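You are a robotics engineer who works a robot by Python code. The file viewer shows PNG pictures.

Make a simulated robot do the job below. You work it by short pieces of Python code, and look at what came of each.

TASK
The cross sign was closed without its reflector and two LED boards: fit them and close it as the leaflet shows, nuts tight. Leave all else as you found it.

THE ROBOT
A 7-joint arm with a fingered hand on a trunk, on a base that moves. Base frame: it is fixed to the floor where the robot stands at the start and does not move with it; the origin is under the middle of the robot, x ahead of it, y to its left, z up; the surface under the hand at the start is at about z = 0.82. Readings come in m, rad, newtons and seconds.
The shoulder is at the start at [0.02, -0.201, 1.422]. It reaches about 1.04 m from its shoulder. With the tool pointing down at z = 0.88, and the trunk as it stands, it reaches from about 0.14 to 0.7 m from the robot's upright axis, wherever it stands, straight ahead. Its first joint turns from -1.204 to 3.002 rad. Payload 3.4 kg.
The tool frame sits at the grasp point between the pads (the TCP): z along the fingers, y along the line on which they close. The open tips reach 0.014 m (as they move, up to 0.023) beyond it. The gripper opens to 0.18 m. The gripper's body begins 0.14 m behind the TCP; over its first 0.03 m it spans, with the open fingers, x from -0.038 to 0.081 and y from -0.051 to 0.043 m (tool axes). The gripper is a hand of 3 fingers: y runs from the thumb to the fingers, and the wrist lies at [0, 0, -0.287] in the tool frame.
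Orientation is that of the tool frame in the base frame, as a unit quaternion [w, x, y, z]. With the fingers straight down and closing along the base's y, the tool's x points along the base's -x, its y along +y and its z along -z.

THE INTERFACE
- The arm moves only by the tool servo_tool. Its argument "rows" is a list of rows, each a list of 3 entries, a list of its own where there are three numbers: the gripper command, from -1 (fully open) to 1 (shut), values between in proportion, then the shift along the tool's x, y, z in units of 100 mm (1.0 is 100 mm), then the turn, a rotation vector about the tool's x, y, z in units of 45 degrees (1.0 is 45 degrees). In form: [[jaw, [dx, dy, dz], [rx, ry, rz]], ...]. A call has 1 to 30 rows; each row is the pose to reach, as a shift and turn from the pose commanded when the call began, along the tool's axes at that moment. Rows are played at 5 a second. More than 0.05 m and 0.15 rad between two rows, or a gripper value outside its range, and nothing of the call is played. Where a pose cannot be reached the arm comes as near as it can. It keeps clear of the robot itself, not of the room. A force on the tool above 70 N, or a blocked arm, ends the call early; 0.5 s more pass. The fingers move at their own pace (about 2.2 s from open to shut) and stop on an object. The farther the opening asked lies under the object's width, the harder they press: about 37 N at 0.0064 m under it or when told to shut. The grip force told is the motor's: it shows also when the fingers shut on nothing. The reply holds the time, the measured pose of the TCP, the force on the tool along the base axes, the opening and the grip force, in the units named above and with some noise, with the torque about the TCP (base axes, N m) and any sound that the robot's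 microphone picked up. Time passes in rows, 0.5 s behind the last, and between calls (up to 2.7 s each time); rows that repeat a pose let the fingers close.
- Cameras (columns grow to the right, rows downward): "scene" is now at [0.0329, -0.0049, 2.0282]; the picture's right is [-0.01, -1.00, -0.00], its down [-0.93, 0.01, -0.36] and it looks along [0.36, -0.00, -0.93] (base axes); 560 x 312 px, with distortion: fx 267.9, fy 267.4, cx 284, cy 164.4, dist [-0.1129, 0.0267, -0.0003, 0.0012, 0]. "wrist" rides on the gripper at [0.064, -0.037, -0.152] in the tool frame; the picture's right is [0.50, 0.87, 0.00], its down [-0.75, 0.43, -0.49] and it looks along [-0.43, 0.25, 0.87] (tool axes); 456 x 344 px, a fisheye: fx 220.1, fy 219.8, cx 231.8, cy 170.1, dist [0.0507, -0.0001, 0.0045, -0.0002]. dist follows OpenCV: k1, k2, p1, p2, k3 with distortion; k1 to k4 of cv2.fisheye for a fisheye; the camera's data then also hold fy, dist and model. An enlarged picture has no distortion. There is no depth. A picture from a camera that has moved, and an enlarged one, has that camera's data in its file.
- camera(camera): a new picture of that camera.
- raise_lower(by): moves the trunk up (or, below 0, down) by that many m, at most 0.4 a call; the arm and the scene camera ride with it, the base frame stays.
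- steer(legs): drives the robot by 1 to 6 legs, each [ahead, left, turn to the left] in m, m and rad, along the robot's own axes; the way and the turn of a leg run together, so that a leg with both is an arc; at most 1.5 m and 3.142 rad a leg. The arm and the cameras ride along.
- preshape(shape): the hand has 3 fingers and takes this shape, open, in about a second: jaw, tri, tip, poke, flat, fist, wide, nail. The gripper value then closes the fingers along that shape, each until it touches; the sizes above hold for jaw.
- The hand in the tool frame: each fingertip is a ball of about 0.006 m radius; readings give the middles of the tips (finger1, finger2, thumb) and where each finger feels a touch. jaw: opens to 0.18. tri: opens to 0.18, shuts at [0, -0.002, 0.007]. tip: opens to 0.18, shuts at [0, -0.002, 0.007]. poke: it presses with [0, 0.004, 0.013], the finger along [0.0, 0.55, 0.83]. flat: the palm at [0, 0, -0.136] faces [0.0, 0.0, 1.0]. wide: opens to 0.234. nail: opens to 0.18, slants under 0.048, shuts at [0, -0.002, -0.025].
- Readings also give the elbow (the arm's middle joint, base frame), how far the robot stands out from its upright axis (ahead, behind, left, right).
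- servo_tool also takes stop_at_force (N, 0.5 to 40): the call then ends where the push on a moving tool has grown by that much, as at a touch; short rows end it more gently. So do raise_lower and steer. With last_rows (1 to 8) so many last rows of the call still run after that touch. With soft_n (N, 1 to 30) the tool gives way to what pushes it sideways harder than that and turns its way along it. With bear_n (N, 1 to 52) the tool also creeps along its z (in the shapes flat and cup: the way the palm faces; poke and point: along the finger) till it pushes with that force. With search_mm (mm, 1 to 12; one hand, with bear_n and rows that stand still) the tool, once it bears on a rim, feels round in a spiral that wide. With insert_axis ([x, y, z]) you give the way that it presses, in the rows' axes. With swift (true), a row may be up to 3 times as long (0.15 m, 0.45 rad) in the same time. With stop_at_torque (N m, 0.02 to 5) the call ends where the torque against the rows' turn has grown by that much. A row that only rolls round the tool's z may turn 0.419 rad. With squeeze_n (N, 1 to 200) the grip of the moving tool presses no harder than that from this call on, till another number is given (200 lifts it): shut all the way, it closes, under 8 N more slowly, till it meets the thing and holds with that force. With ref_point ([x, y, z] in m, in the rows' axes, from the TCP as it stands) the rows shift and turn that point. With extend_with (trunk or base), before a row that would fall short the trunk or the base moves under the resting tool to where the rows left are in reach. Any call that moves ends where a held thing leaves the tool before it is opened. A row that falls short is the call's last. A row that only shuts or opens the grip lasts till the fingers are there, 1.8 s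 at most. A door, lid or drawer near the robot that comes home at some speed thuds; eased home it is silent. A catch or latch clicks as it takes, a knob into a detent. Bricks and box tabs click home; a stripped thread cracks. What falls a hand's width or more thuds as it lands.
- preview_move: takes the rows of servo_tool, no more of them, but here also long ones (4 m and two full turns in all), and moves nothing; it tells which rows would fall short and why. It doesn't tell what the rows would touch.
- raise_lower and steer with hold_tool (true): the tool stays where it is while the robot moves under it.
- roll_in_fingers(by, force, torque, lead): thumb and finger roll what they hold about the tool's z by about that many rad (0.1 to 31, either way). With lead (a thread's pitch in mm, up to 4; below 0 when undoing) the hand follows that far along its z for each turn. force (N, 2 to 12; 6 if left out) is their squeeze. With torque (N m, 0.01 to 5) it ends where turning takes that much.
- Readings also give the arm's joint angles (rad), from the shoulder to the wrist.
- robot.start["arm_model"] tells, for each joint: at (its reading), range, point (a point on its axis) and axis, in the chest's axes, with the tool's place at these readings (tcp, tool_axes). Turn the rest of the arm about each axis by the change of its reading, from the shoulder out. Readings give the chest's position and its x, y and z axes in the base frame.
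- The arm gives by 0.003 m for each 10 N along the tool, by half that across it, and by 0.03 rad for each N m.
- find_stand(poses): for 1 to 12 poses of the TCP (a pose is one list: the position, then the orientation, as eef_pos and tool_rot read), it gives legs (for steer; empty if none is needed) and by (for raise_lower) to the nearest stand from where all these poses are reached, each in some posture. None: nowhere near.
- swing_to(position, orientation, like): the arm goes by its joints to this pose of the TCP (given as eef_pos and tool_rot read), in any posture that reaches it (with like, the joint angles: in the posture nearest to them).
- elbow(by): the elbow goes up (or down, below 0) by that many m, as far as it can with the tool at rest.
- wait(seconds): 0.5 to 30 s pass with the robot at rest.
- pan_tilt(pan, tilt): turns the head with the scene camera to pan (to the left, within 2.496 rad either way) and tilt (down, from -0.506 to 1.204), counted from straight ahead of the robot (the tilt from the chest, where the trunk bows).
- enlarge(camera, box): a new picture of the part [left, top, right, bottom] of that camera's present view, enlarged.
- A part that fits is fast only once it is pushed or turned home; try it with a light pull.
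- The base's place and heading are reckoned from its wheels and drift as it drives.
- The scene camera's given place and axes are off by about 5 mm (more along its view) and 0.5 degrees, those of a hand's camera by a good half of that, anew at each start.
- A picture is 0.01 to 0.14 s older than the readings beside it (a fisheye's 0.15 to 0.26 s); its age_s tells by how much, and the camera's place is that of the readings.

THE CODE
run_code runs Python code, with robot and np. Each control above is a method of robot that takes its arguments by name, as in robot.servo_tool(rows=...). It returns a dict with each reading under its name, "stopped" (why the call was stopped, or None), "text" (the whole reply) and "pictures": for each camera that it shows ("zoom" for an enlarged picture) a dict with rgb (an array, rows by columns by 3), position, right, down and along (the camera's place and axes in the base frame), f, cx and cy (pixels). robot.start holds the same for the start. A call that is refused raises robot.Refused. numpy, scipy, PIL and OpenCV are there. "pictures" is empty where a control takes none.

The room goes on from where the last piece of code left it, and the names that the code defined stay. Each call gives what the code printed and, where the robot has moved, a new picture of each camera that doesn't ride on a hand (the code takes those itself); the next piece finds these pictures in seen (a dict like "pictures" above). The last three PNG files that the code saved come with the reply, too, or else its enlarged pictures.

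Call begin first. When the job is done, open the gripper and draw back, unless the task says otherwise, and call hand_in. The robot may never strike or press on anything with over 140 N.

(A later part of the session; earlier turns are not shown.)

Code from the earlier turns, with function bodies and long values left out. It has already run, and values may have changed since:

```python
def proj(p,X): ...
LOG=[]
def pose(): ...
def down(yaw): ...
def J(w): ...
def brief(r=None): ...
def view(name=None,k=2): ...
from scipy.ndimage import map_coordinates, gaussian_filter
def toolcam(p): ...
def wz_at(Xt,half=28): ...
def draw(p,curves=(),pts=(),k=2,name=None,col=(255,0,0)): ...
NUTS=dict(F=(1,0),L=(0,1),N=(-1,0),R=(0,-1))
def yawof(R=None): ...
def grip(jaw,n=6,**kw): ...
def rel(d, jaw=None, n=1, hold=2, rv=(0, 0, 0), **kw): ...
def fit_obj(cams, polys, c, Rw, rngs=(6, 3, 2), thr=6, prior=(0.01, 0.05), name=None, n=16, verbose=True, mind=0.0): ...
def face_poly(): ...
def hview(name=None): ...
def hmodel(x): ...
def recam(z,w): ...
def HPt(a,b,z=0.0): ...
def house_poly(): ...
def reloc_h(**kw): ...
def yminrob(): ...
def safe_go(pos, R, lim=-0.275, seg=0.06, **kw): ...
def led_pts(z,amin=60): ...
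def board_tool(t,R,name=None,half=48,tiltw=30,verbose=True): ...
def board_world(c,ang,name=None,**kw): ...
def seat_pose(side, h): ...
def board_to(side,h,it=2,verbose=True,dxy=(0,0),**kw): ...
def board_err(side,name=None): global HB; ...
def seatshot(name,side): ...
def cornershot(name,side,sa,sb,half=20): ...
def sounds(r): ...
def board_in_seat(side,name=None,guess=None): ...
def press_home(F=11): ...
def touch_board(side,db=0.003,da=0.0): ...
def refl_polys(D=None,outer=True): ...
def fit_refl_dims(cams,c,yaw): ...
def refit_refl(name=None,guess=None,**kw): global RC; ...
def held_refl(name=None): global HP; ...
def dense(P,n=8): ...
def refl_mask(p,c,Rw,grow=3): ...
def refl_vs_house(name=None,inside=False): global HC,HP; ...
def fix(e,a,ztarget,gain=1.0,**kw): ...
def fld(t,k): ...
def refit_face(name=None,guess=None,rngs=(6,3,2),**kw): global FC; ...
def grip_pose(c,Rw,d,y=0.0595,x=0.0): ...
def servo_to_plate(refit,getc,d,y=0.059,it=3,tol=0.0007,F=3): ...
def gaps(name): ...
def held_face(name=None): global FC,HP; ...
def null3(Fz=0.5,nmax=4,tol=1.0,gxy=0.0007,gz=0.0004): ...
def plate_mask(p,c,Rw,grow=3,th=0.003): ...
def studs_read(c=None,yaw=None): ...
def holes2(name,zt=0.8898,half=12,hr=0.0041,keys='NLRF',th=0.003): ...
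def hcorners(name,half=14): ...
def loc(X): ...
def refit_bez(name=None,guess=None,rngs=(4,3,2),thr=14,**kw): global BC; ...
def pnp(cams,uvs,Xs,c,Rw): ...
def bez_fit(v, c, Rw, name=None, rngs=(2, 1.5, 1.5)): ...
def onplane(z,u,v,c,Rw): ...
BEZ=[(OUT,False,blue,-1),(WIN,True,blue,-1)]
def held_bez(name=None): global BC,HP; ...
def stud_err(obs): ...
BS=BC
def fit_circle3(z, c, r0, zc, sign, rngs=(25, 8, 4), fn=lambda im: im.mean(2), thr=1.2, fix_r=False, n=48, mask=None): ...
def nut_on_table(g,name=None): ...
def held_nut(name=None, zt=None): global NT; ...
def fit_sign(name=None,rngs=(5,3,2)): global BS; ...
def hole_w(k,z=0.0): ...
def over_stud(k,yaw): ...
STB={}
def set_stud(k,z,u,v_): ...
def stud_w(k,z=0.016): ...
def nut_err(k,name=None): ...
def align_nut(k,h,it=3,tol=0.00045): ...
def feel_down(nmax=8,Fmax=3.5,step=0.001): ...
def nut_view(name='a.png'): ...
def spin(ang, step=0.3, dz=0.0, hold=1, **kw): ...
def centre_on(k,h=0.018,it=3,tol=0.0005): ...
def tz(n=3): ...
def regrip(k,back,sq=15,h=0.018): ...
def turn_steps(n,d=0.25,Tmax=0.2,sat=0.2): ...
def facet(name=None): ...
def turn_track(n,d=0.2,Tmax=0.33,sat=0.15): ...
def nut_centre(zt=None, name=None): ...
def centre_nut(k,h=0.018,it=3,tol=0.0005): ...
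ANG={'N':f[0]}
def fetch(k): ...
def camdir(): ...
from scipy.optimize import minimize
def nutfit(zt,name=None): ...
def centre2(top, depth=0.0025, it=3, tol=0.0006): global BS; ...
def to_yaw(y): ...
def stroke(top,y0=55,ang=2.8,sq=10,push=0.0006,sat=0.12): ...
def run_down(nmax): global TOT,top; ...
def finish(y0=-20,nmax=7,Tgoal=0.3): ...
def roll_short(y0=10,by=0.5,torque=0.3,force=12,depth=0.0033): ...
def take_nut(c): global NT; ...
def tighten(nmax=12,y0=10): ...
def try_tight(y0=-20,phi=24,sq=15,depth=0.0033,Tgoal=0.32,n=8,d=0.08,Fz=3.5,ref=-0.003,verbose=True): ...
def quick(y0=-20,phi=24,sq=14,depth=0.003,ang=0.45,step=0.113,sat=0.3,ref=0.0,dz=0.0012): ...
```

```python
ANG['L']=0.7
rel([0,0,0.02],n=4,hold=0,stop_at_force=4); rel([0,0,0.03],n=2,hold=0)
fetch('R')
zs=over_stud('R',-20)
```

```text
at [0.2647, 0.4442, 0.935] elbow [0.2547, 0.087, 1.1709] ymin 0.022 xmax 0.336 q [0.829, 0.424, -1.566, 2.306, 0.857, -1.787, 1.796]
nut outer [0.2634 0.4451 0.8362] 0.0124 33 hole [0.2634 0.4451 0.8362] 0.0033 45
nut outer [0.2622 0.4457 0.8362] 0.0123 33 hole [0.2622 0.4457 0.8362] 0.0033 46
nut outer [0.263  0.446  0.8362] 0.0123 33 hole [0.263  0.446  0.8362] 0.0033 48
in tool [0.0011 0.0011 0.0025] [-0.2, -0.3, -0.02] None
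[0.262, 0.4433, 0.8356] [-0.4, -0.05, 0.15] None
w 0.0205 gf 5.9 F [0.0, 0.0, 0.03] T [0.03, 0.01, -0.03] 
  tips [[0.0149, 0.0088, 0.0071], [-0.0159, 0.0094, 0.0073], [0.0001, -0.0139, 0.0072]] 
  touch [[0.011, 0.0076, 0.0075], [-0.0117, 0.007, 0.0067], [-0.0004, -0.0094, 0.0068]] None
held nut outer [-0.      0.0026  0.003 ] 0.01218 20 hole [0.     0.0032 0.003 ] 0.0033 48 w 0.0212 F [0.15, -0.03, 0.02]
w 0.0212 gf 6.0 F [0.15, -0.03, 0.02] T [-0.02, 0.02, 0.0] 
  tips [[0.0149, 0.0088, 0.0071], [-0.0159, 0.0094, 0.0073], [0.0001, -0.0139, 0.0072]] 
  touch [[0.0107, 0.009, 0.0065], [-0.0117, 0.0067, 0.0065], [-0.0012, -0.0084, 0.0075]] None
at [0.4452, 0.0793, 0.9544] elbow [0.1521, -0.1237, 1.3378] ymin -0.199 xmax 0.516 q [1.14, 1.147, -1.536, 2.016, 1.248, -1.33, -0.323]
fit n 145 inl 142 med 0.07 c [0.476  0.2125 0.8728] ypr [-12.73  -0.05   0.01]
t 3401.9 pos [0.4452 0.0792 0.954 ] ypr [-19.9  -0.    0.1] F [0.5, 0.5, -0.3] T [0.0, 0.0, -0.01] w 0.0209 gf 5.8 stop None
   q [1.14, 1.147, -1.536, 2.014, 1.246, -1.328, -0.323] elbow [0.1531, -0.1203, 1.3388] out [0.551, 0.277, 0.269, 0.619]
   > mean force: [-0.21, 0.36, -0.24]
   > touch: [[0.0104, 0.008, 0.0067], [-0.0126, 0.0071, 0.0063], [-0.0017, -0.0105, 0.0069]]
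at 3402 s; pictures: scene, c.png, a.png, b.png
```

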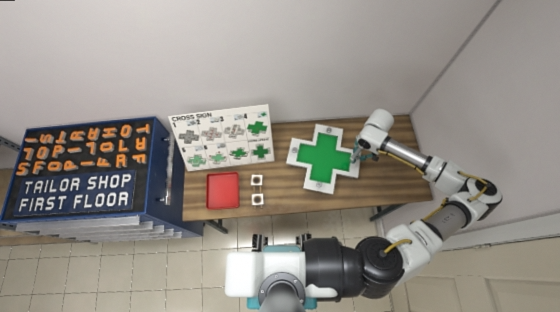

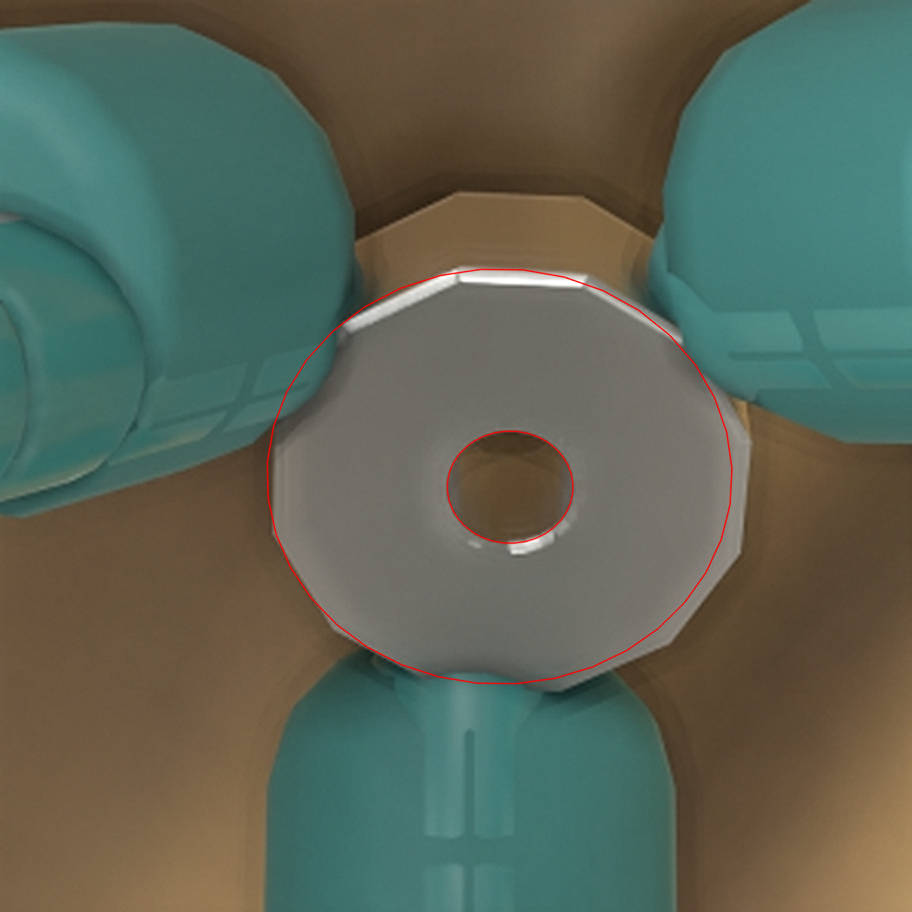

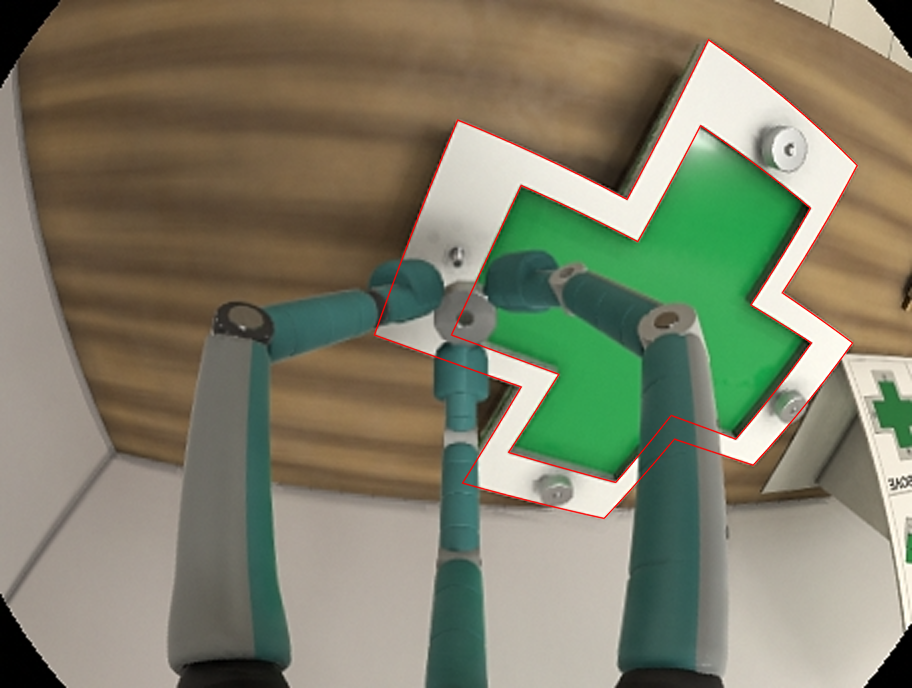

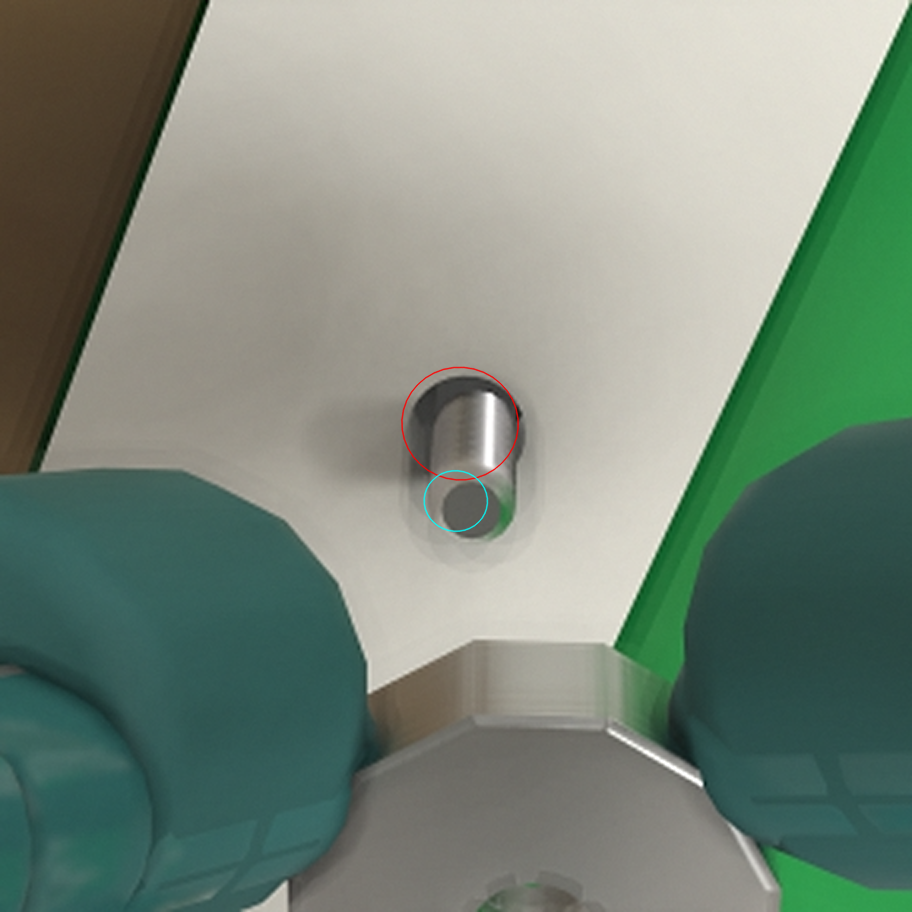

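```python
set_stud('R',zs,471,509); STB['R']=STB['R']+BS[1].inv().apply(camdir()*0.0006); held_nut(zt=0.0022)
e=align_nut('R',0.010,it=1); held_nut(); e=align_nut('R',0.0035,it=4)
feel_down(22,Fmax=2.2); e,ax=nut_err('R'); held_nut('a.png')
```

```text
R stud in bezel frame [   0.1155 -137.8286   16.0504]
held nut outer [0.0004 0.0028 0.0022] 0.01226 27 hole [0.0002 0.0028 0.0022] 0.00348 28 w 0.0209 F [-0.11, 0.14, -0.82]
fit n 144 inl 140 med 0.06 c [0.476  0.2126 0.8728] ypr [-12.74  -0.04   0.02]
   nut bottom - stud tip mm [ 0.8   4.   48.32] axis [0.02 0.11] F [-0.35, -0.27, -0.66]
fit n 131 inl 131 med 0.05 c [0.4764 0.2133 0.8715] ypr [-12.74  -0.02  -0.1 ]
   nut bottom - stud tip mm [-0.07 -1.11 10.24] axis [0. 0.] F [0.23, -0.12, -0.06]
held nut outer [0.0004 0.0028 0.0022] 0.01221 26 hole [0.0006 0.0027 0.0022] 0.00335 33 w 0.0206 F [0.45, 0.07, -0.71]
fit n 130 inl 130 med 0.04 c [0.4764 0.2134 0.8714] ypr [-12.73  -0.01  -0.09]
   nut bottom - stud tip mm [-0.54 -1.04 10.37] axis [0. 0.] F [0.18, -0.28, -0.35]
fit n 138 inl 137 med 0.04 c [0.4757 0.2116 0.8722] ypr [-12.72  -0.    -0.11]
   nut bottom - stud tip mm [-0.43  0.31  3.41] axis [-0.08 -0.45] F [0.34, 0.22, -0.47]
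fit n 130 inl 130 med 0.05 c [0.476  0.2126 0.8724] ypr [-12.73  -0.06   0.02]
   nut bottom - stud tip mm [ 0.6  -0.32  3.26] axis [-0.07  0.25] F [-0.29, -0.03, -0.07]
fit n 127 inl 127 med 0.05 c [0.4757 0.2127 0.8721] ypr [-12.73  -0.07   0.04]
   nut bottom - stud tip mm [-0.45  0.52  3.85] axis [-0.07  0.25] F [-0.22, -0.15, -0.32]
fit n 129 inl 129 med 0.05 c [0.4753 0.2124 0.8725] ypr [-12.74   0.09   0.05]
   nut bottom - stud tip mm [0.95 0.23 3.14] axis [ 0.21 -0.15] F [0.3, 0.07, -0.14]
[0.4453, 0.0768, 0.9066] [0.0, 0.19, -0.01] [0.02, -0.03, 0.05] 0.0211 []
[0.4453, 0.0762, 0.9053] [0.06, 0.36, -0.3] [0.0, 0.02, 0.0] 0.021 []
[0.4448, 0.077, 0.9071] [-0.23, -0.11, -0.04] [-0.02, 0.03, -0.03] 0.021 []
[0.4445, 0.075, 0.9048] [-0.27, 0.02, -0.16] [0.04, 0.01, 0.02] 0.0211 []
[0.4445, 0.075, 0.9043] [-0.17, -0.11, -0.17] [-0.02, -0.02, -0.02] 0.0211 []
[0.4441, 0.0759, 0.9021] [-0.33, -0.29, -0.2] [0.0, 0.0, -0.02] 0.0211 []
[0.4459, 0.0753, 0.9013] [-0.25, 0.06, -0.2] [0.02, 0.04, -0.02] 0.021 []
[0.444, 0.0755, 0.901] [-0.9, -0.2, -0.27] [0.0, 0.01, 0.0] 0.0212 []
[0.4439, 0.0752, 0.8993] [-0.63, 0.04, -0.14] [-0.01, 0.01, -0.03] 0.021 []
[0.4438, 0.0752, 0.8989] [-0.83, -0.08, 0.12] [-0.03, 0.02, 0.0] 0.021 []
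[0.444, 0.0753, 0.8978] [-0.69, 0.29, -0.08] [-0.01, 0.05, -0.04] 0.021 []
[0.4439, 0.0753, 0.8973] [-0.08, 0.23, 0.07] [-0.01, -0.04, -0.01] 0.021 []
[0.4438, 0.0758, 0.8967] [0.16, -0.13, -0.13] [-0.03, -0.03, 0.02] 0.0211 []
[0.4451, 0.0757, 0.8948] [0.13, 0.58, -1.35] [-0.01, 0.01, -0.01] 0.0221 []
[0.4453, 0.0756, 0.8946] [0.09, 0.57, -0.43] [0.01, 0.03, -0.01] 0.0217 []
[0.4452, 0.0756, 0.8946] [0.31, 0.25, 0.51] [0.0, -0.05, 0.0] 0.0217 []
[0.4442, 0.0746, 0.8936] [-0.15, 0.23, 2.6] [0.01, -0.01, 0.01] 0.0214 []
fit n 121 inl 120 med 0.07 c [0.4762 0.2122 0.8719] ypr [-12.82   0.15  -0.06]
   nut bottom - stud tip mm [ -0.56  -0.36 -11.41] axis [ 0.18 -0.27] F [-0.23, 0.69, 2.49]
held nut outer [-0.0001  0.0031  0.0022] 0.0123 22 hole [0.0002 0.003  0.0022] 0.00333 42 w 0.0214 F [-0.1, -0.14, 2.78]
at 3433 s; pictures: scene, a.png
```

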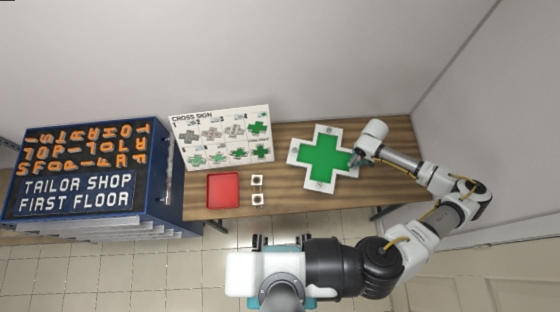

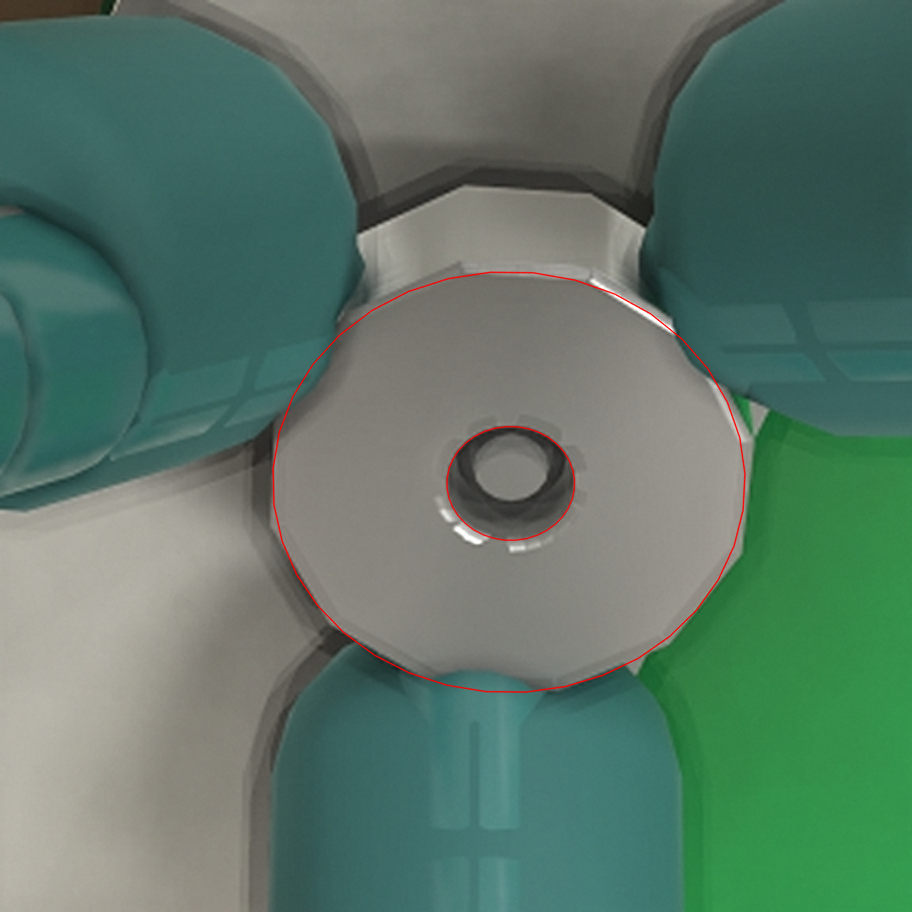

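```python
top=0.0147+0.0048; TOT=0
for i in range(2):
    d,r,im=stroke(top,push=0.0012); TOT+=d; top-=d/6283*0.95
    if r['stopped']: break
if not r['stopped']: run_down(9)
```

```text
top 0.0195 e [ 0.8 -0.7 -0.5] sc 8.7 w 0.0228 0.0228 F0 [0.02, -0.19, -0.06] | turned 2.8 F [1.48, -1.48, 1.34] Tz -0.01 xmax 0.501 ymin -0.19  []
top 0.0191 e [ 0.2 -0.4 -0.2] sc 8.9 w 0.0228 0.0233 F0 [-0.04, -0.03, 0.26] | turned 2.8 F [-0.32, 0.06, 1.6] Tz 0.05 xmax 0.5 ymin -0.189  []
top 0.0187 e [ 0.4 -0.1 -0.5] sc 8.5 w 0.0195 0.0197 F0 [0.53, -0.02, 0.41] | turned 2.8 F [0.98, -1.73, -0.18] Tz 0.02 xmax 0.501 ymin -0.191  []
top 0.0182 e [ 0.2  0.1 -0.6] sc 8.4 w 0.02 0.0197 F0 [0.55, -0.06, 0.27] | turned 2.8 F [-2.74, -0.73, -0.36] Tz 0.03 xmax 0.501 ymin -0.19  []
top 0.0178 e [-0.3  0.  -0.3] sc 8.8 w 0.0209 0.0212 F0 [0.21, -0.17, 0.02] | turned 2.8 F [-0.17, 0.77, -0.15] Tz 0.07 xmax 0.501 ymin -0.189  []
top 0.0173 e [ 0.2  0.4 -0.6] sc 9.0 w 0.0212 0.0216 F0 [0.15, 0.26, 0.01] | turned 2.8 F [-1.2, -0.41, 0.0] Tz 0.05 xmax 0.499 ymin -0.19  []
top 0.0169 e [-0.   0.3 -0.6] sc 9.1 w 0.0201 0.0201 F0 [-0.15, -0.55, -0.13] | turned 2.8 F [-1.78, -0.24, -0.28] Tz 0.04 xmax 0.499 ymin -0.19  []
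top 0.0165 e [ 0.4  0.1 -0.4] sc 8.7 w 0.0209 0.0211 F0 [0.34, 0.15, 0.18] | turned 2.8 F [-0.89, -0.81, 0.85] Tz 0.05 xmax 0.499 ymin -0.19  []
top 0.016 e [-0.3  0.2 -0. ] sc 8.9 w 0.0212 0.0204 F0 [-0.2, -0.33, 0.25] | turned 2.8 F [-0.66, 2.22, 0.22] Tz 0.03 xmax 0.5 ymin -0.188  []
top 0.0156 e [-0.4 -0.4 -0.6] sc 9.1 w 0.0209 0.0206 F0 [0.21, -0.06, 0.06] | turned 2.76 F [-0.1, 1.4, 1.0] Tz 0.18 xmax 0.498 ymin -0.188 stopped in row 15: the torque grew by the amount asked; the commanded pose is now the measured one []
total 27.96967986842767
at 3550 s; pictures: scene, a.png
```

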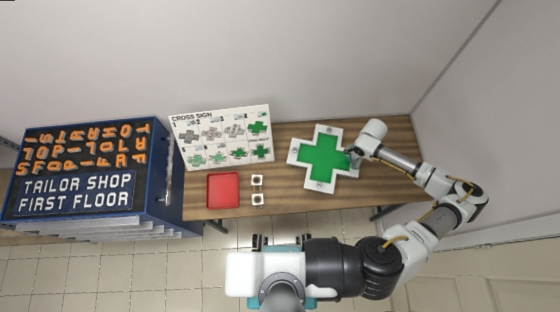

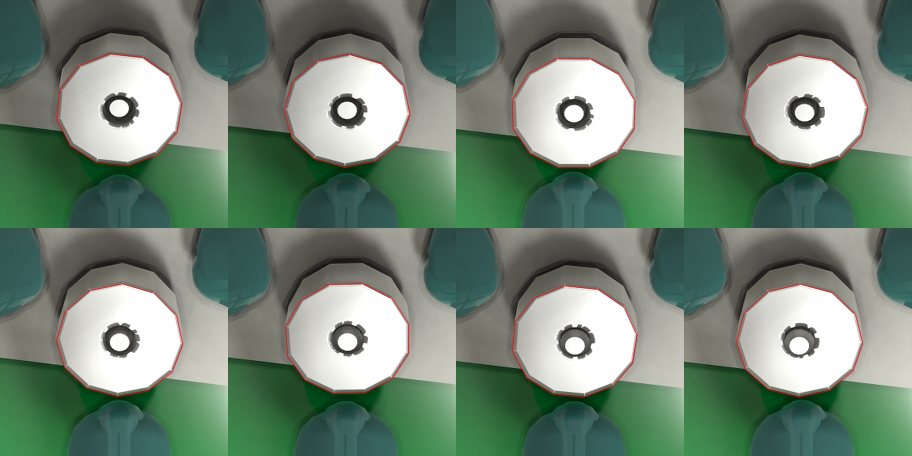

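```python
def snug(nmax=9,y0=-20,Tok=0.275):
    good=0; tot=0
    for i in range(nmax):
        m,r=quick(y0=y0,phi=(20,24,22)[i%3],sq=15,sat=0.33,ang=0.62,step=0.105); tot+=m
        T=r['ft_torque'][2]
        if (T>=Tok or r['stopped']) and m<5: good+=1
        if good>=2 or (r['stopped'] and m<2) or np.hypot(*r['force'][:2])>12: break
    print('total moved',round(tot,1)); fit_sign()
snug()
```

```text
phi 20 sq 15 T 0.23 F [-4.3 -1.9 -0.4] w 0.0208 hand 35  | angle 17.4 -> 1.5 moved 15.9 []
phi 24 sq 15 T 0.28 F [-4.4 -6.3 -1.8] w 0.0218 hand 35  | angle 1.2 -> 21.7 moved 9.5 []
phi 22 sq 15 T 0.24 F [ 3.  -1.6 -0.6] w 0.0205 hand 35  | angle 21.5 -> 20.9 moved 0.6 []
phi 20 sq 15 T 0.24 F [ 1.5 -2.1 -1.4] w 0.0203 hand 35  | angle 22.1 -> 20.9 moved 1.2 []
phi 24 sq 15 T 0.29 F [ 2.  -3.3 -1.3] w 0.0204 hand 35  | angle 21.3 -> 14.7 moved 6.7 []
phi 22 sq 15 T 0.25 F [ 2.3 -2.5 -0.5] w 0.0192 hand 35  | angle 15.1 -> 14.2 moved 0.9 []
phi 20 sq 15 T 0.28 F [ 1.5  0.5 -0.1] w 0.0189 hand 35  | angle 13.5 -> 14.4 moved -0.9 []
phi 24 sq 15 T 0.27 F [ 3.1 -2.6 -0. ] w 0.0197 hand 35  | angle 14.3 -> 13.6 moved 0.6 []
phi 22 sq 15 T 0.25 F [ 1.5 -1.5 -0.3] w 0.0183 hand 35  | angle 14.1 -> 14.3 moved -0.2 []
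total moved 34.3
fit n 83 inl 83 med 0.06 c [0.4789 0.211  0.8727] ypr [-11.32   0.08   0.09]
at 3661 s; pictures: scene, a.png
```

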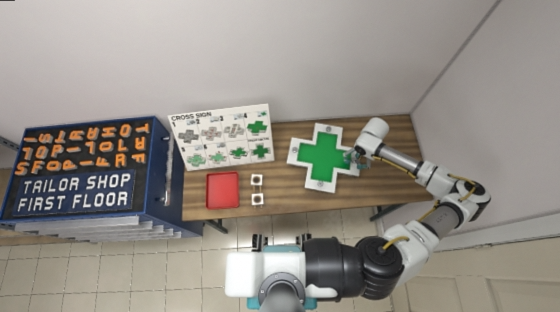

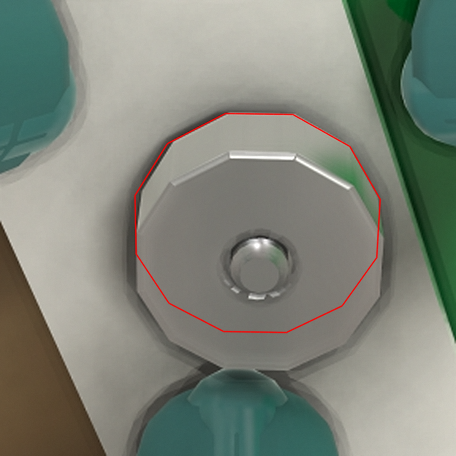

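```python
CUR='R'
def nutfit(zt,name=None):
    global BS
    v=hview(); BS=fit_obj([v],BEZ,BS[0],BS[1],thr=12,rngs=(5,2,2),prior=(0.01,0.02),verbose=False); p,R=pose()
    g=R.inv().apply(stud_w(CUR,0.0147)-p)
    z=toolcam(wz_at(np.array([0,0,zt]),28)); img=z['rgb'].astype(float)
    a=np.radians(np.arange(0,360,3.0)); N=np.c_[np.cos(a),np.sin(a),0*a]; gi=gaussian_filter(img,(1.0,1.0,0)); G=np.minimum(np.sqrt(sum(np.hypot(*np.gradient(gi[...,i]))**2 for i in range(3))),10)
    def score(y):
        rr=0.01225/np.cos((a-y[2]*0.2)%(np.pi/6)-np.pi/12); uv=proj(z,np.r_[y[:2]*1e-3,zt]+N*rr[:,None])
        return -map_coordinates(G,[uv[:,1],uv[:,0]],order=1).mean()+max(0,np.hypot(*(y[:2]-g[:2]*1e3))-2.0)*5
    cand=sorted(((score(np.r_[g[:2]*1e3+[dx,dy],ph/0.2]),dx,dy,ph) for dx in np.arange(-1.5,1.6,0.5) for dy in np.arange(-1.5,1.6,0.5) for ph in np.radians(np.arange(0,30,6))))[:3]
    best=None
    for _,dx,dy,ph in cand:
        y0=np.r_[g[:2]*1e3+[dx,dy],ph/0.2]; s=minimize(score,y0,method='Nelder-Mead',options=dict(initial_simplex=y0+np.vstack([np.zeros(3),np.eye(3)*0.2]),xatol=0.02,fatol=0.02))
        if best is None or s.fun<best.fun: best=s
    y=best.x; C=np.r_[y[:2]*1e-3,zt]; ph=y[2]*0.2
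    V=C+0.01225/np.cos(np.pi/12)*np.array([[np.cos(t),np.sin(t),0] for t in ph+np.arange(13)*np.pi/6]); im=draw(z,[V],k=1,name=name); d=R.apply([np.cos(ph),np.sin(ph),0])
    return C,np.degrees(np.arctan2(d[1],d[0]))%30,-best.fun,im
print(STB); STB['R'][:2]=[0,-0.1385]
rel([0,0,0.001],n=1,hold=1); grip(J(0.044),3); centre_on('R',0.018); print(nutfit(0.003,'b.png')[:3])
snug(nmax=4)
```

```text
{'N': array([-0.1382, -0.0004,  0.0159]), 'F': array([0.14  , 0.0015, 0.0158]), 'L': array([0.0014, 0.1404, 0.0162]), 'R': array([-0.0004, -0.138 ,  0.0161])}
fit n 85 inl 85 med 0.06 c [0.4805 0.2122 0.8722] ypr [-11.32   0.06   0.11]
fit n 83 inl 83 med 0.06 c [0.4786 0.2118 0.8728] ypr [-11.44   0.01   0.03]
   centred mm [-0.07 -0.13  0.08] axis [ 0.08 -0.31] yaw -59.8 q7 0.346 elbow [0.1615, -0.1093, 1.3015]
(array([0.0004, 0.0005, 0.003 ]), np.float64(13.839342121769405), np.float64(8.396443405653493))
phi 20 sq 15 T 0.23 F [ 0.  -1.9 -0.2] w 0.0207 hand 35  | angle 13.9 -> 13.0 moved 0.9 []
phi 24 sq 15 T 0.19 F [ 2.3 -1.8 -1.2] w 0.0223 hand 36  | angle 13.3 -> 12.6 moved 0.6 []
phi 22 sq 15 T 0.23 F [ 1.1 -2.4 -0.8] w 0.0216 hand 36  | angle 13.4 -> 12.8 moved 0.6 []
phi 20 sq 15 T 0.25 F [ 0.1 -2.2 -0.1] w 0.0189 hand 35  | angle 13.3 -> 12.8 moved 0.5 []
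total moved 2.5
fit n 78 inl 78 med 0.05 c [0.4796 0.2124 0.8719] ypr [-11.29   0.04  -0.01]
at 3714 s; pictures: scene, b.png, a.png
```

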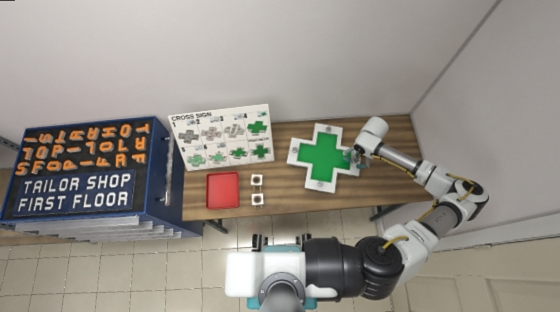

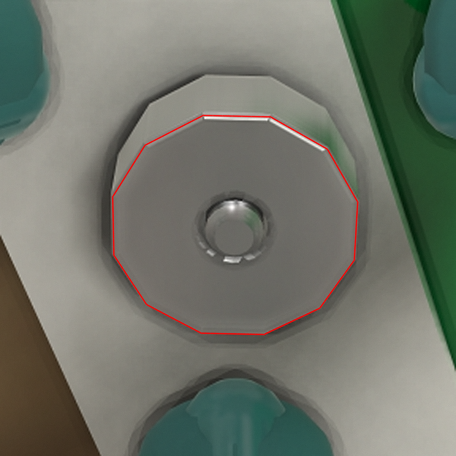

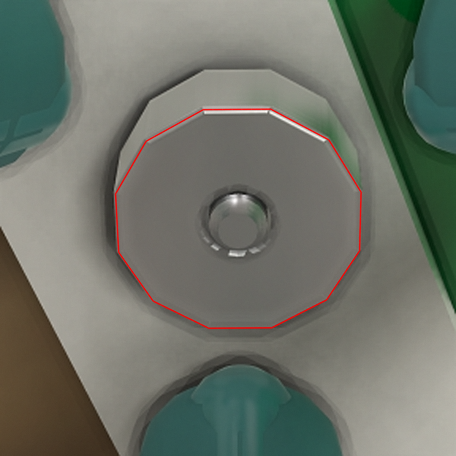

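```python
def visit(k,yaw=-20):
    global CUR
    grip(J(0.042),3); rel([0,0,0.02],n=4,hold=0,stop_at_force=4); rel([0,0,0.015],n=1,hold=0)
    CUR=k; STB[k][:2]=0.1388*np.array(NUTS[k]); X=stud_w(k,0.052); safe_go(X,down(yaw)); centre_on(k,0.034,it=1); centre_on(k,0.0185,it=2)
    C,a,sc,im=nutfit(0.0038,'b.png'); p,R=pose(); STB[k][:2]=BS[1].inv().apply(p+R.apply(C)-BS[0])[:2]; print(k,C,a,sc,STB[k])
visit('N'); snug(nmax=6)
```

```text
at [0.3442, 0.2389, 0.9247] elbow [0.1881, -0.0821, 1.2857] ymin -0.155 xmax 0.418 q [1.014, 0.969, -1.623, 2.321, 0.979, -1.429, 0.185]
fit n 88 inl 86 med 0.06 c [0.4784 0.2125 0.8729] ypr [-11.39   0.02  -0.02]
fit n 89 inl 88 med 0.06 c [0.4783 0.2127 0.8733] ypr [-11.36   0.01   0.03]
   centred mm [ 0.39 -0.13 -0.36] axis [ 0.11 -0.02] yaw -20.3 q7 0.18 elbow [0.1872, -0.0803, 1.2749]
fit n 89 inl 88 med 0.06 c [0.4784 0.2128 0.8735] ypr [-11.36   0.01   0.05]
fit n 89 inl 86 med 0.07 c [0.4775 0.2127 0.8714] ypr [-11.39  -0.04   0.05]
fit n 87 inl 83 med 0.06 c [0.4784 0.2128 0.8716] ypr [-11.41  -0.01   0.06]
   centred mm [ 0.04  0.47 -0.19] axis [ 0.11 -0.02] yaw -20.3 q7 0.176 elbow [0.1868, -0.082, 1.2645]
N [-0.0003  0.0013  0.0038] 19.419990266463884 7.878438581609575 [-0.1384  0.0017  0.0159]
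phi 20 sq 15 T 0.20 F [ 1.6 -2.8  0.3] w 0.0212 hand 35  | angle 19.5 -> 19.5 moved 0.0 []
phi 24 sq 15 T 0.15 F [ 1.5 -6.6 -3. ] w 0.0199 hand 35  | angle 19.1 -> 19.0 moved 0.1 []
phi 22 sq 15 T 0.16 F [ 0.3 -3.4  0.4] w 0.0214 hand 35  | angle 19.2 -> 18.7 moved 0.5 []
phi 20 sq 15 T 0.20 F [ 0.4 -1.7 -0.3] w 0.0224 hand 35  | angle 18.9 -> 18.3 moved 0.5 []
phi 24 sq 15 T 0.23 F [ 3.6  2.7 -0.3] w 0.0220 hand 35  | angle 19.1 -> 18.2 moved 0.9 []
phi 22 sq 15 T 0.16 F [ 1.2 -2.3 -2.1] w 0.0209 hand 35  | angle 21.0 -> 18.6 moved 2.3 []
total moved 4.4
fit n 80 inl 78 med 0.06 c [0.4782 0.2129 0.8725] ypr [-11.27  -0.02  -0.17]
at 3825 s; pictures: scene, b.png, a.png
```

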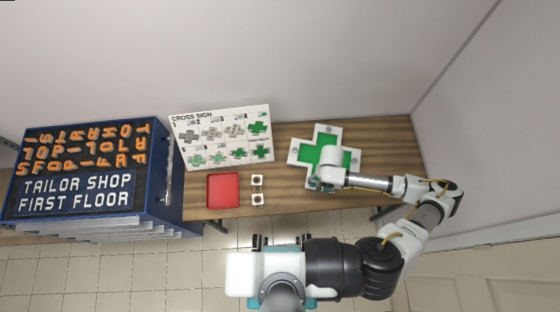

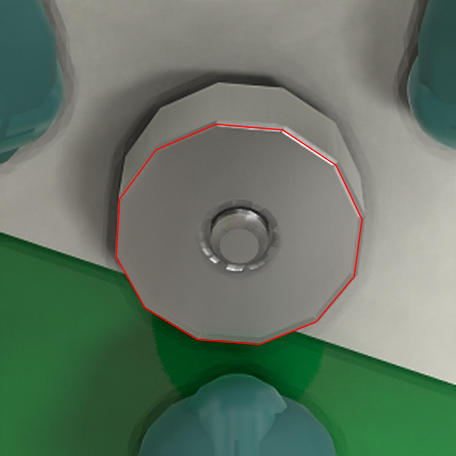

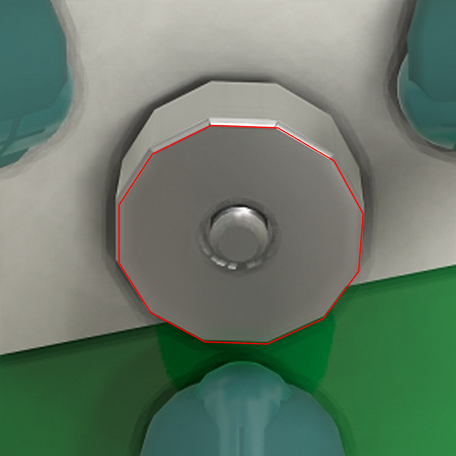

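```python
m,r=quick(phi=19,sq=15,ang=0.36,step=0.09,sat=0.33)
m,r=quick(phi=22,sq=15,ang=0.40,step=0.10,sat=0.33)
visit('F'); m,r=quick(phi=19,sq=15,ang=0.40,step=0.1,sat=0.33); snug(nmax=5)
```

```text
phi 19 sq 15 T 0.20 F [-4.7 -2.4  0.4] w 0.0204 hand 21  | angle 19.8 -> 18.5 moved 1.4 []
phi 22 sq 15 T 0.23 F [-4.6 -1.1 -0.7] w 0.0210 hand 23  | angle 19.5 -> 18.2 moved 1.3 []
at [0.6137, 0.1855, 0.9245] elbow [0.2941, 0.0211, 1.2905] ymin -0.056 xmax 0.689 q [1.18, 0.607, -1.47, 1.365, 1.279, -1.391, -0.459]
fit n 120 inl 120 med 0.05 c [0.4793 0.2123 0.8723] ypr [-11.28  -0.08   0.1 ]
fit n 117 inl 117 med 0.04 c [0.4792 0.2131 0.873 ] ypr [-11.38   0.08   0.11]
   centred mm [-0.43 -0.18  0.04] axis [-0.11  0.02] yaw -20.1 q7 -0.469 elbow [0.2909, 0.0278, 1.278]
fit n 117 inl 117 med 0.04 c [0.4792 0.213  0.873 ] ypr [-11.37   0.09   0.1 ]
fit n 99 inl 98 med 0.05 c [0.4786 0.2138 0.8729] ypr [-11.39   0.12   0.07]
fit n 101 inl 100 med 0.06 c [0.4793 0.212  0.873 ] ypr [-11.38   0.1    0.06]
   centred mm [-0.04  0.09 -0.39] axis [-0.11  0.02] yaw -20.1 q7 -0.482 elbow [0.2934, 0.0312, 1.2709]
F [-0.0011  0.0008  0.0038] 1.5407274259064536 5.399984001925611 [0.14   0.0007 0.0158]
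phi 19 sq 15 T 0.15 F [ 2.4 -2.5 -1.1] w 0.0215 hand 23  | angle 1.8 -> 0.5 moved 1.3 []
phi 20 sq 15 T 0.26 F [ 0.5 -1.3 -0.8] w 0.0212 hand 35  | angle 1.0 -> 29.6 moved 1.4 []
phi 24 sq 15 T 0.22 F [ 1.7 -1.5 -2.1] w 0.0219 hand 35  | angle 29.4 -> 28.8 moved 0.6 []
phi 22 sq 15 T 0.27 F [ 0.4 -2.9 -0.8] w 0.0210 hand 35  | angle 28.8 -> 26.4 moved 2.4 []
phi 20 sq 15 T 0.28 F [ 1.6 -3.2 -1.1] w 0.0193 hand 35  | angle 27.0 -> 23.3 moved 3.7 []
phi 24 sq 15 T 0.27 F [ 2.2 -2.6 -1. ] w 0.0215 hand 35  | angle 22.7 -> 22.7 moved 0.0 []
total moved 8.1
fit n 111 inl 111 med 0.09 c [0.4803 0.2141 0.8725] ypr [-11.45   0.23   0.11]
at 3949 s; pictures: scene, b.png, a.png
```

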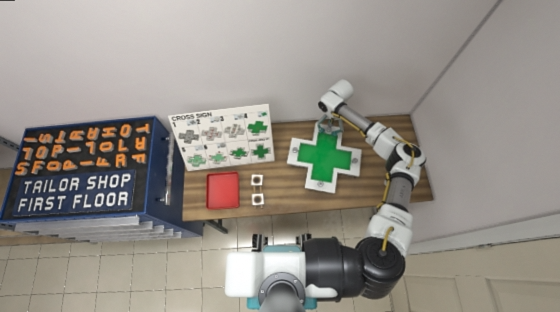

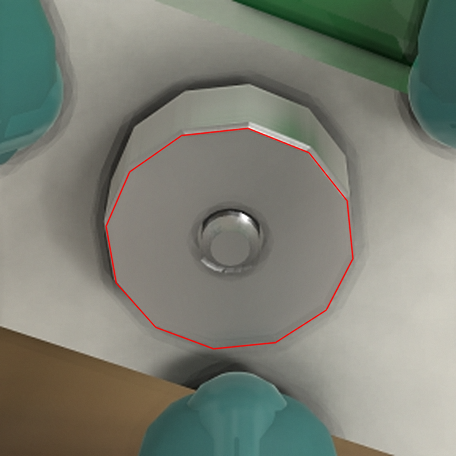

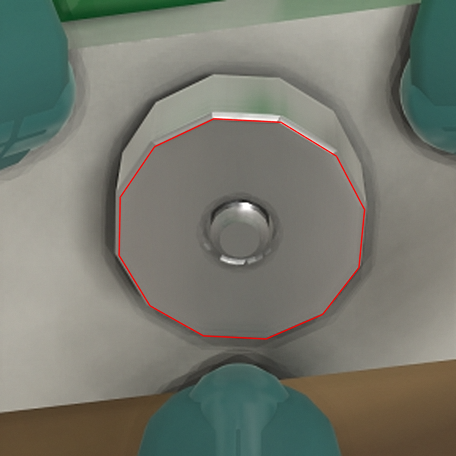

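```python
visit('L'); m,r=quick(phi=19,sq=15,ang=0.42,step=0.105,sat=0.33); m,r=quick(phi=22,sq=15,ang=0.62,step=0.105,sat=0.33)
grip(J(0.05),3); rel([0,0,0.02],n=4,hold=0,stop_at_force=4); rel([0,0,0.04],n=2,hold=0)
safe_go([0.47,0.20,0.99],down(-43),jaw=-1.0); grip(-1.0,6)
fit_sign(); view('a.png'); brief(); print([s for t in LOG[700:] if t for s in sounds({'text':t}) if 'heard' in s])
```

```text
at [0.5075, 0.3498, 0.9233] elbow [0.299, 0.0504, 1.2634] ymin -0.016 xmax 0.581 q [1.131, 0.522, -1.536, 1.761, 1.152, -1.464, 0.023]
fit n 96 inl 96 med 0.04 c [0.4789 0.2134 0.8713] ypr [-11.19  -0.08  -0.14]
fit n 91 inl 91 med 0.06 c [0.4795 0.2139 0.8734] ypr [-11.19  -0.05  -0.12]
   centred mm [-0.19  0.53  0.24] axis [ 0.11 -0.02] yaw -19.6 q7 0.016 elbow [0.3009, 0.0526, 1.2556]
fit n 91 inl 91 med 0.05 c [0.4795 0.214  0.8734] ypr [-11.18  -0.05  -0.12]
fit n 85 inl 85 med 0.04 c [0.4791 0.2134 0.8719] ypr [-11.19  -0.15  -0.09]
fit n 84 inl 84 med 0.06 c [0.4791 0.2118 0.8725] ypr [-11.31  -0.18  -0.12]
   centred mm [ 0.55  0.5  -0.26] axis [0.13 0.09] yaw -19.7 q7 0.002 elbow [0.2949, 0.0569, 1.2488]
L [-0.0008  0.0009  0.0038] 2.9296507292433205 6.219358949050294 [0.0014 0.1402 0.0162]
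phi 19 sq 15 T 0.23 F [-4.5 -1.6 -0.8] w 0.0216 hand 24  | angle 1.7 -> 1.5 moved 0.2 []
phi 22 sq 15 T 0.31 F [-4.  -2.7 -0.3] w 0.0178 hand 35  | angle 1.1 -> 20.1 moved 11.1 []
at [0.4697, 0.1989, 0.9889] elbow [0.2192, -0.0685, 1.2997] ymin -0.144 xmax 0.572 q [1.1, 0.906, -1.372, 2.042, 1.225, -1.543, 0.286]
fit n 146 inl 146 med 0.09 c [0.4787 0.2121 0.8723] ypr [-11.2    0.1   -0.07]
t 4003.9 pos [0.4696 0.199  0.9891] ypr [-43.   -0.3   0. ] F [0.2, -0.6, 0.7] T [0.0, 0.04, 0.03] w 0.1797 gf 0.1 stop None
   q [1.1, 0.906, -1.372, 2.042, 1.227, -1.543, 0.286] elbow [0.2198, -0.07, 1.2994] out [0.607, 0.277, 0.269, 0.564]
   > mean force: [0.23, -0.27, 0.21]
[]
at 4004 s; pictures: scene, b.png, a.png
```

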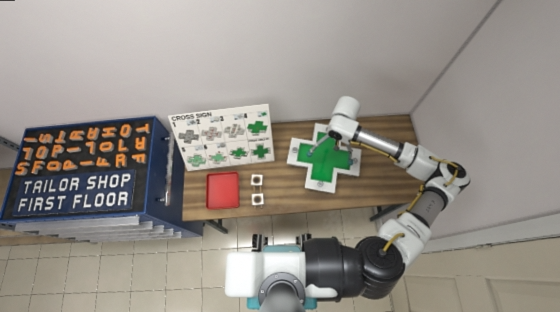

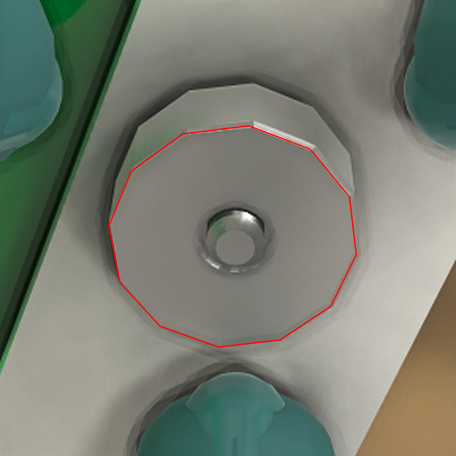

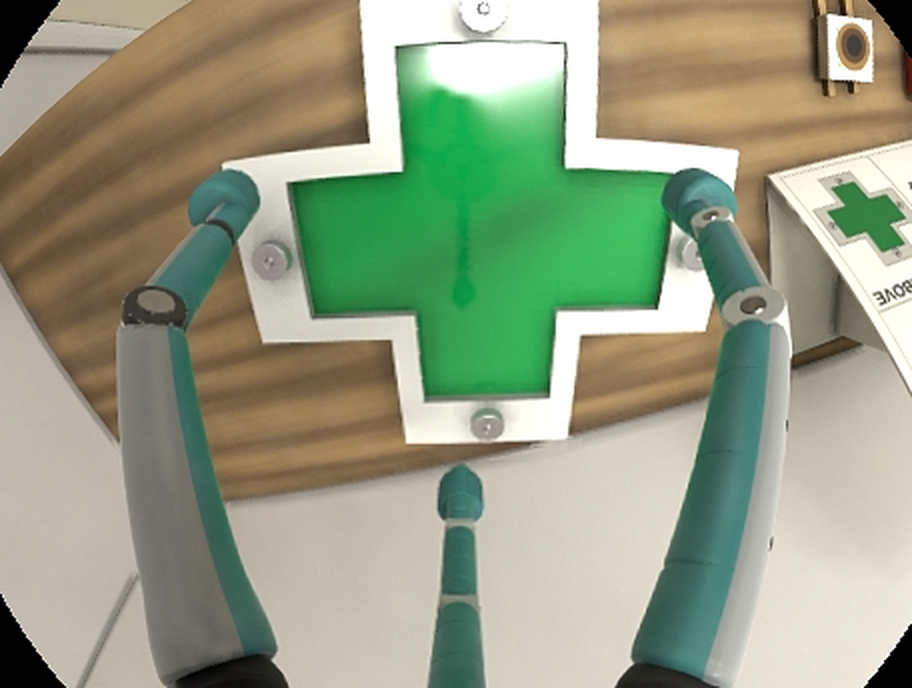

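```python
p,R=pose(); grip(J(0.042),8)
def visit2(k,yaw=-20):
    global CUR
    CUR=k; X=stud_w(k,0.052); safe_go(X,down(yaw)); centre_on(k,0.034,it=1); centre_on(k,0.0185,it=2)
visit2('R')
RES=[]
for phi,sq,ref,dz in((22,15,0,0.0012),(22,17,-0.003,0.002),(24,18,0,0.002),(22,15,0.002,0.002),(26,17,-0.003,0.0012)):
    m,r=quick(phi=phi,sq=sq,ang=0.85,step=0.12,sat=0.34,ref=ref,dz=dz); RES.append((phi,sq,ref,dz,m,r['ft_torque'][2]))
    if r['stopped'] or np.hypot(*r['force'][:2])>12: break
fit_sign();
```

```text
at [0.4518, 0.0756, 0.9242] elbow [0.1556, -0.1168, 1.3087] ymin -0.194 xmax 0.528 q [1.016, 1.11, -1.436, 1.953, 1.196, -1.332, -0.356]
fit n 144 inl 143 med 0.07 c [0.4786 0.2114 0.8726] ypr [-11.1   -0.01   0.13]
fit n 138 inl 138 med 0.06 c [0.4793 0.2117 0.872 ] ypr [-11.1   -0.02   0.12]
   centred mm [ 0.23  0.2  -0.06] axis [0. 0.] yaw -19.8 q7 -0.36 elbow [0.1531, -0.1116, 1.3032]
fit n 138 inl 137 med 0.06 c [0.4792 0.2117 0.8719] ypr [-11.08  -0.02   0.12]
fit n 133 inl 131 med 0.07 c [0.4792 0.2114 0.8721] ypr [-11.09  -0.03   0.07]
   centred mm [-0.34  0.07 -0.69] axis [0. 0.] yaw -19.8 q7 -0.363 elbow [0.1578, -0.1107, 1.2955]
phi 22 sq 15 T 0.29 F [ 4.3 -2.6 -0.2] w 0.0207 hand 48  | angle 13.2 -> 7.3 moved 5.8 []
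phi 22 sq 17 T 0.35 F [ 2.5 -3.6 -2. ] w 0.0216 hand 48  | angle 7.2 -> 1.9 moved 5.3 []
phi 24 sq 18 T 0.34 F [ 2.5 -2.8  1. ] w 0.0210 hand 48  | angle 1.6 -> 0.4 moved 1.3 []
phi 22 sq 15 T 0.11 F [ 5.4  1.5 -0.2] w 0.0203 hand 38 STOP | angle 30.0 -> 29.0 moved 1.0 []
fit n 108 inl 104 med 0.08 c [0.479  0.2113 0.8722] ypr [-11.14   0.04  -0.04]
at 4087 s; pictures: scene, a.png
```

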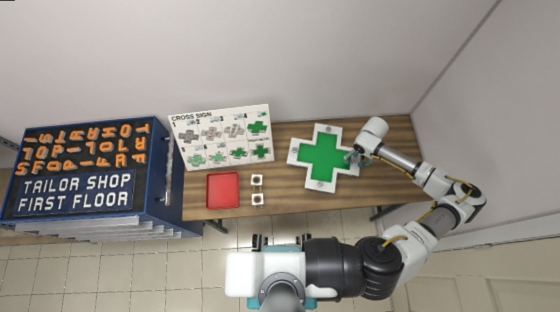

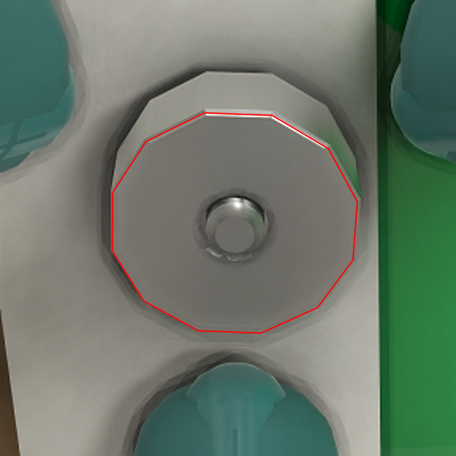

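```python
def leave(): grip(J(0.042),3); rel([0,0,0.02],n=4,hold=0,stop_at_force=4); rel([0,0,0.015],n=1,hold=0)
def final(k,nmax=6):
    leave(); visit2(k); print('==',k)
    for i in range(nmax):
        phi,sq,ref,dz=((22,17,-0.003,0.002),(24,18,0,0.002),(22,16,0.001,0.002))[i%3]
        m,r=quick(phi=phi,sq=sq,ang=0.85,step=0.12,sat=0.34,ref=ref,dz=dz)
        if any('heard' in s for s in sounds(r)): raise RuntimeError('sound')
        if ((r['stopped'] or r['ft_torque'][2]>=0.33) and m<4) or np.hypot(*r['force'][:2])>12: break
    fit_sign()
final('F')
```

```text
at [0.6162, 0.1841, 0.925] elbow [0.2919, 0.0222, 1.2787] ymin -0.055 xmax 0.693 q [1.152, 0.599, -1.415, 1.354, 1.244, -1.421, -0.473]
fit n 89 inl 89 med 0.05 c [0.4788 0.213  0.8736] ypr [-11.05   0.11  -0.02]
fit n 116 inl 116 med 0.05 c [0.4793 0.213  0.8726] ypr [-11.2    0.03   0.08]
   centred mm [-0.26  0.64 -0.13] axis [0.17 0.32] yaw -20.0 q7 -0.482 elbow [0.2896, 0.0306, 1.2722]
fit n 116 inl 116 med 0.05 c [0.4792 0.213  0.8727] ypr [-11.2    0.01   0.1 ]
fit n 65 inl 64 med 0.05 c [0.4797 0.2128 0.873 ] ypr [-11.16   0.11   0.11]
fit n 67 inl 66 med 0.06 c [0.4798 0.2124 0.8718] ypr [-11.17   0.19   0.05]
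   centred mm [-0.05 -0.39  0.29] axis [ 0.11 -0.02] yaw -20.0 q7 -0.49 elbow [0.2928, 0.0319, 1.2638]
== F
phi 22 sq 17 T 0.31 F [ 3.3 -4.  -2.5] w 0.0217 hand 48  | angle 23.2 -> 12.1 moved 11.1 []
phi 24 sq 18 T 0.29 F [ 0.4 -3.2 -2.2] w 0.0207 hand 48  | angle 12.0 -> 7.2 moved 4.8 []
phi 22 sq 16 T 0.37 F [ 1.4 -2.9 -3.3] w 0.0209 hand 48  | angle 7.2 -> 1.1 moved 6.0 []
phi 22 sq 17 T 0.33 F [-2.6  2.9 -0.5] w 0.0237 hand 36 STOP | angle 0.8 -> 28.6 moved 2.2 []
fit n 110 inl 110 med 0.1 c [0.4797 0.2135 0.8729] ypr [-11.25   0.13   0.05]
at 4169 s; pictures: scene, a.png
```

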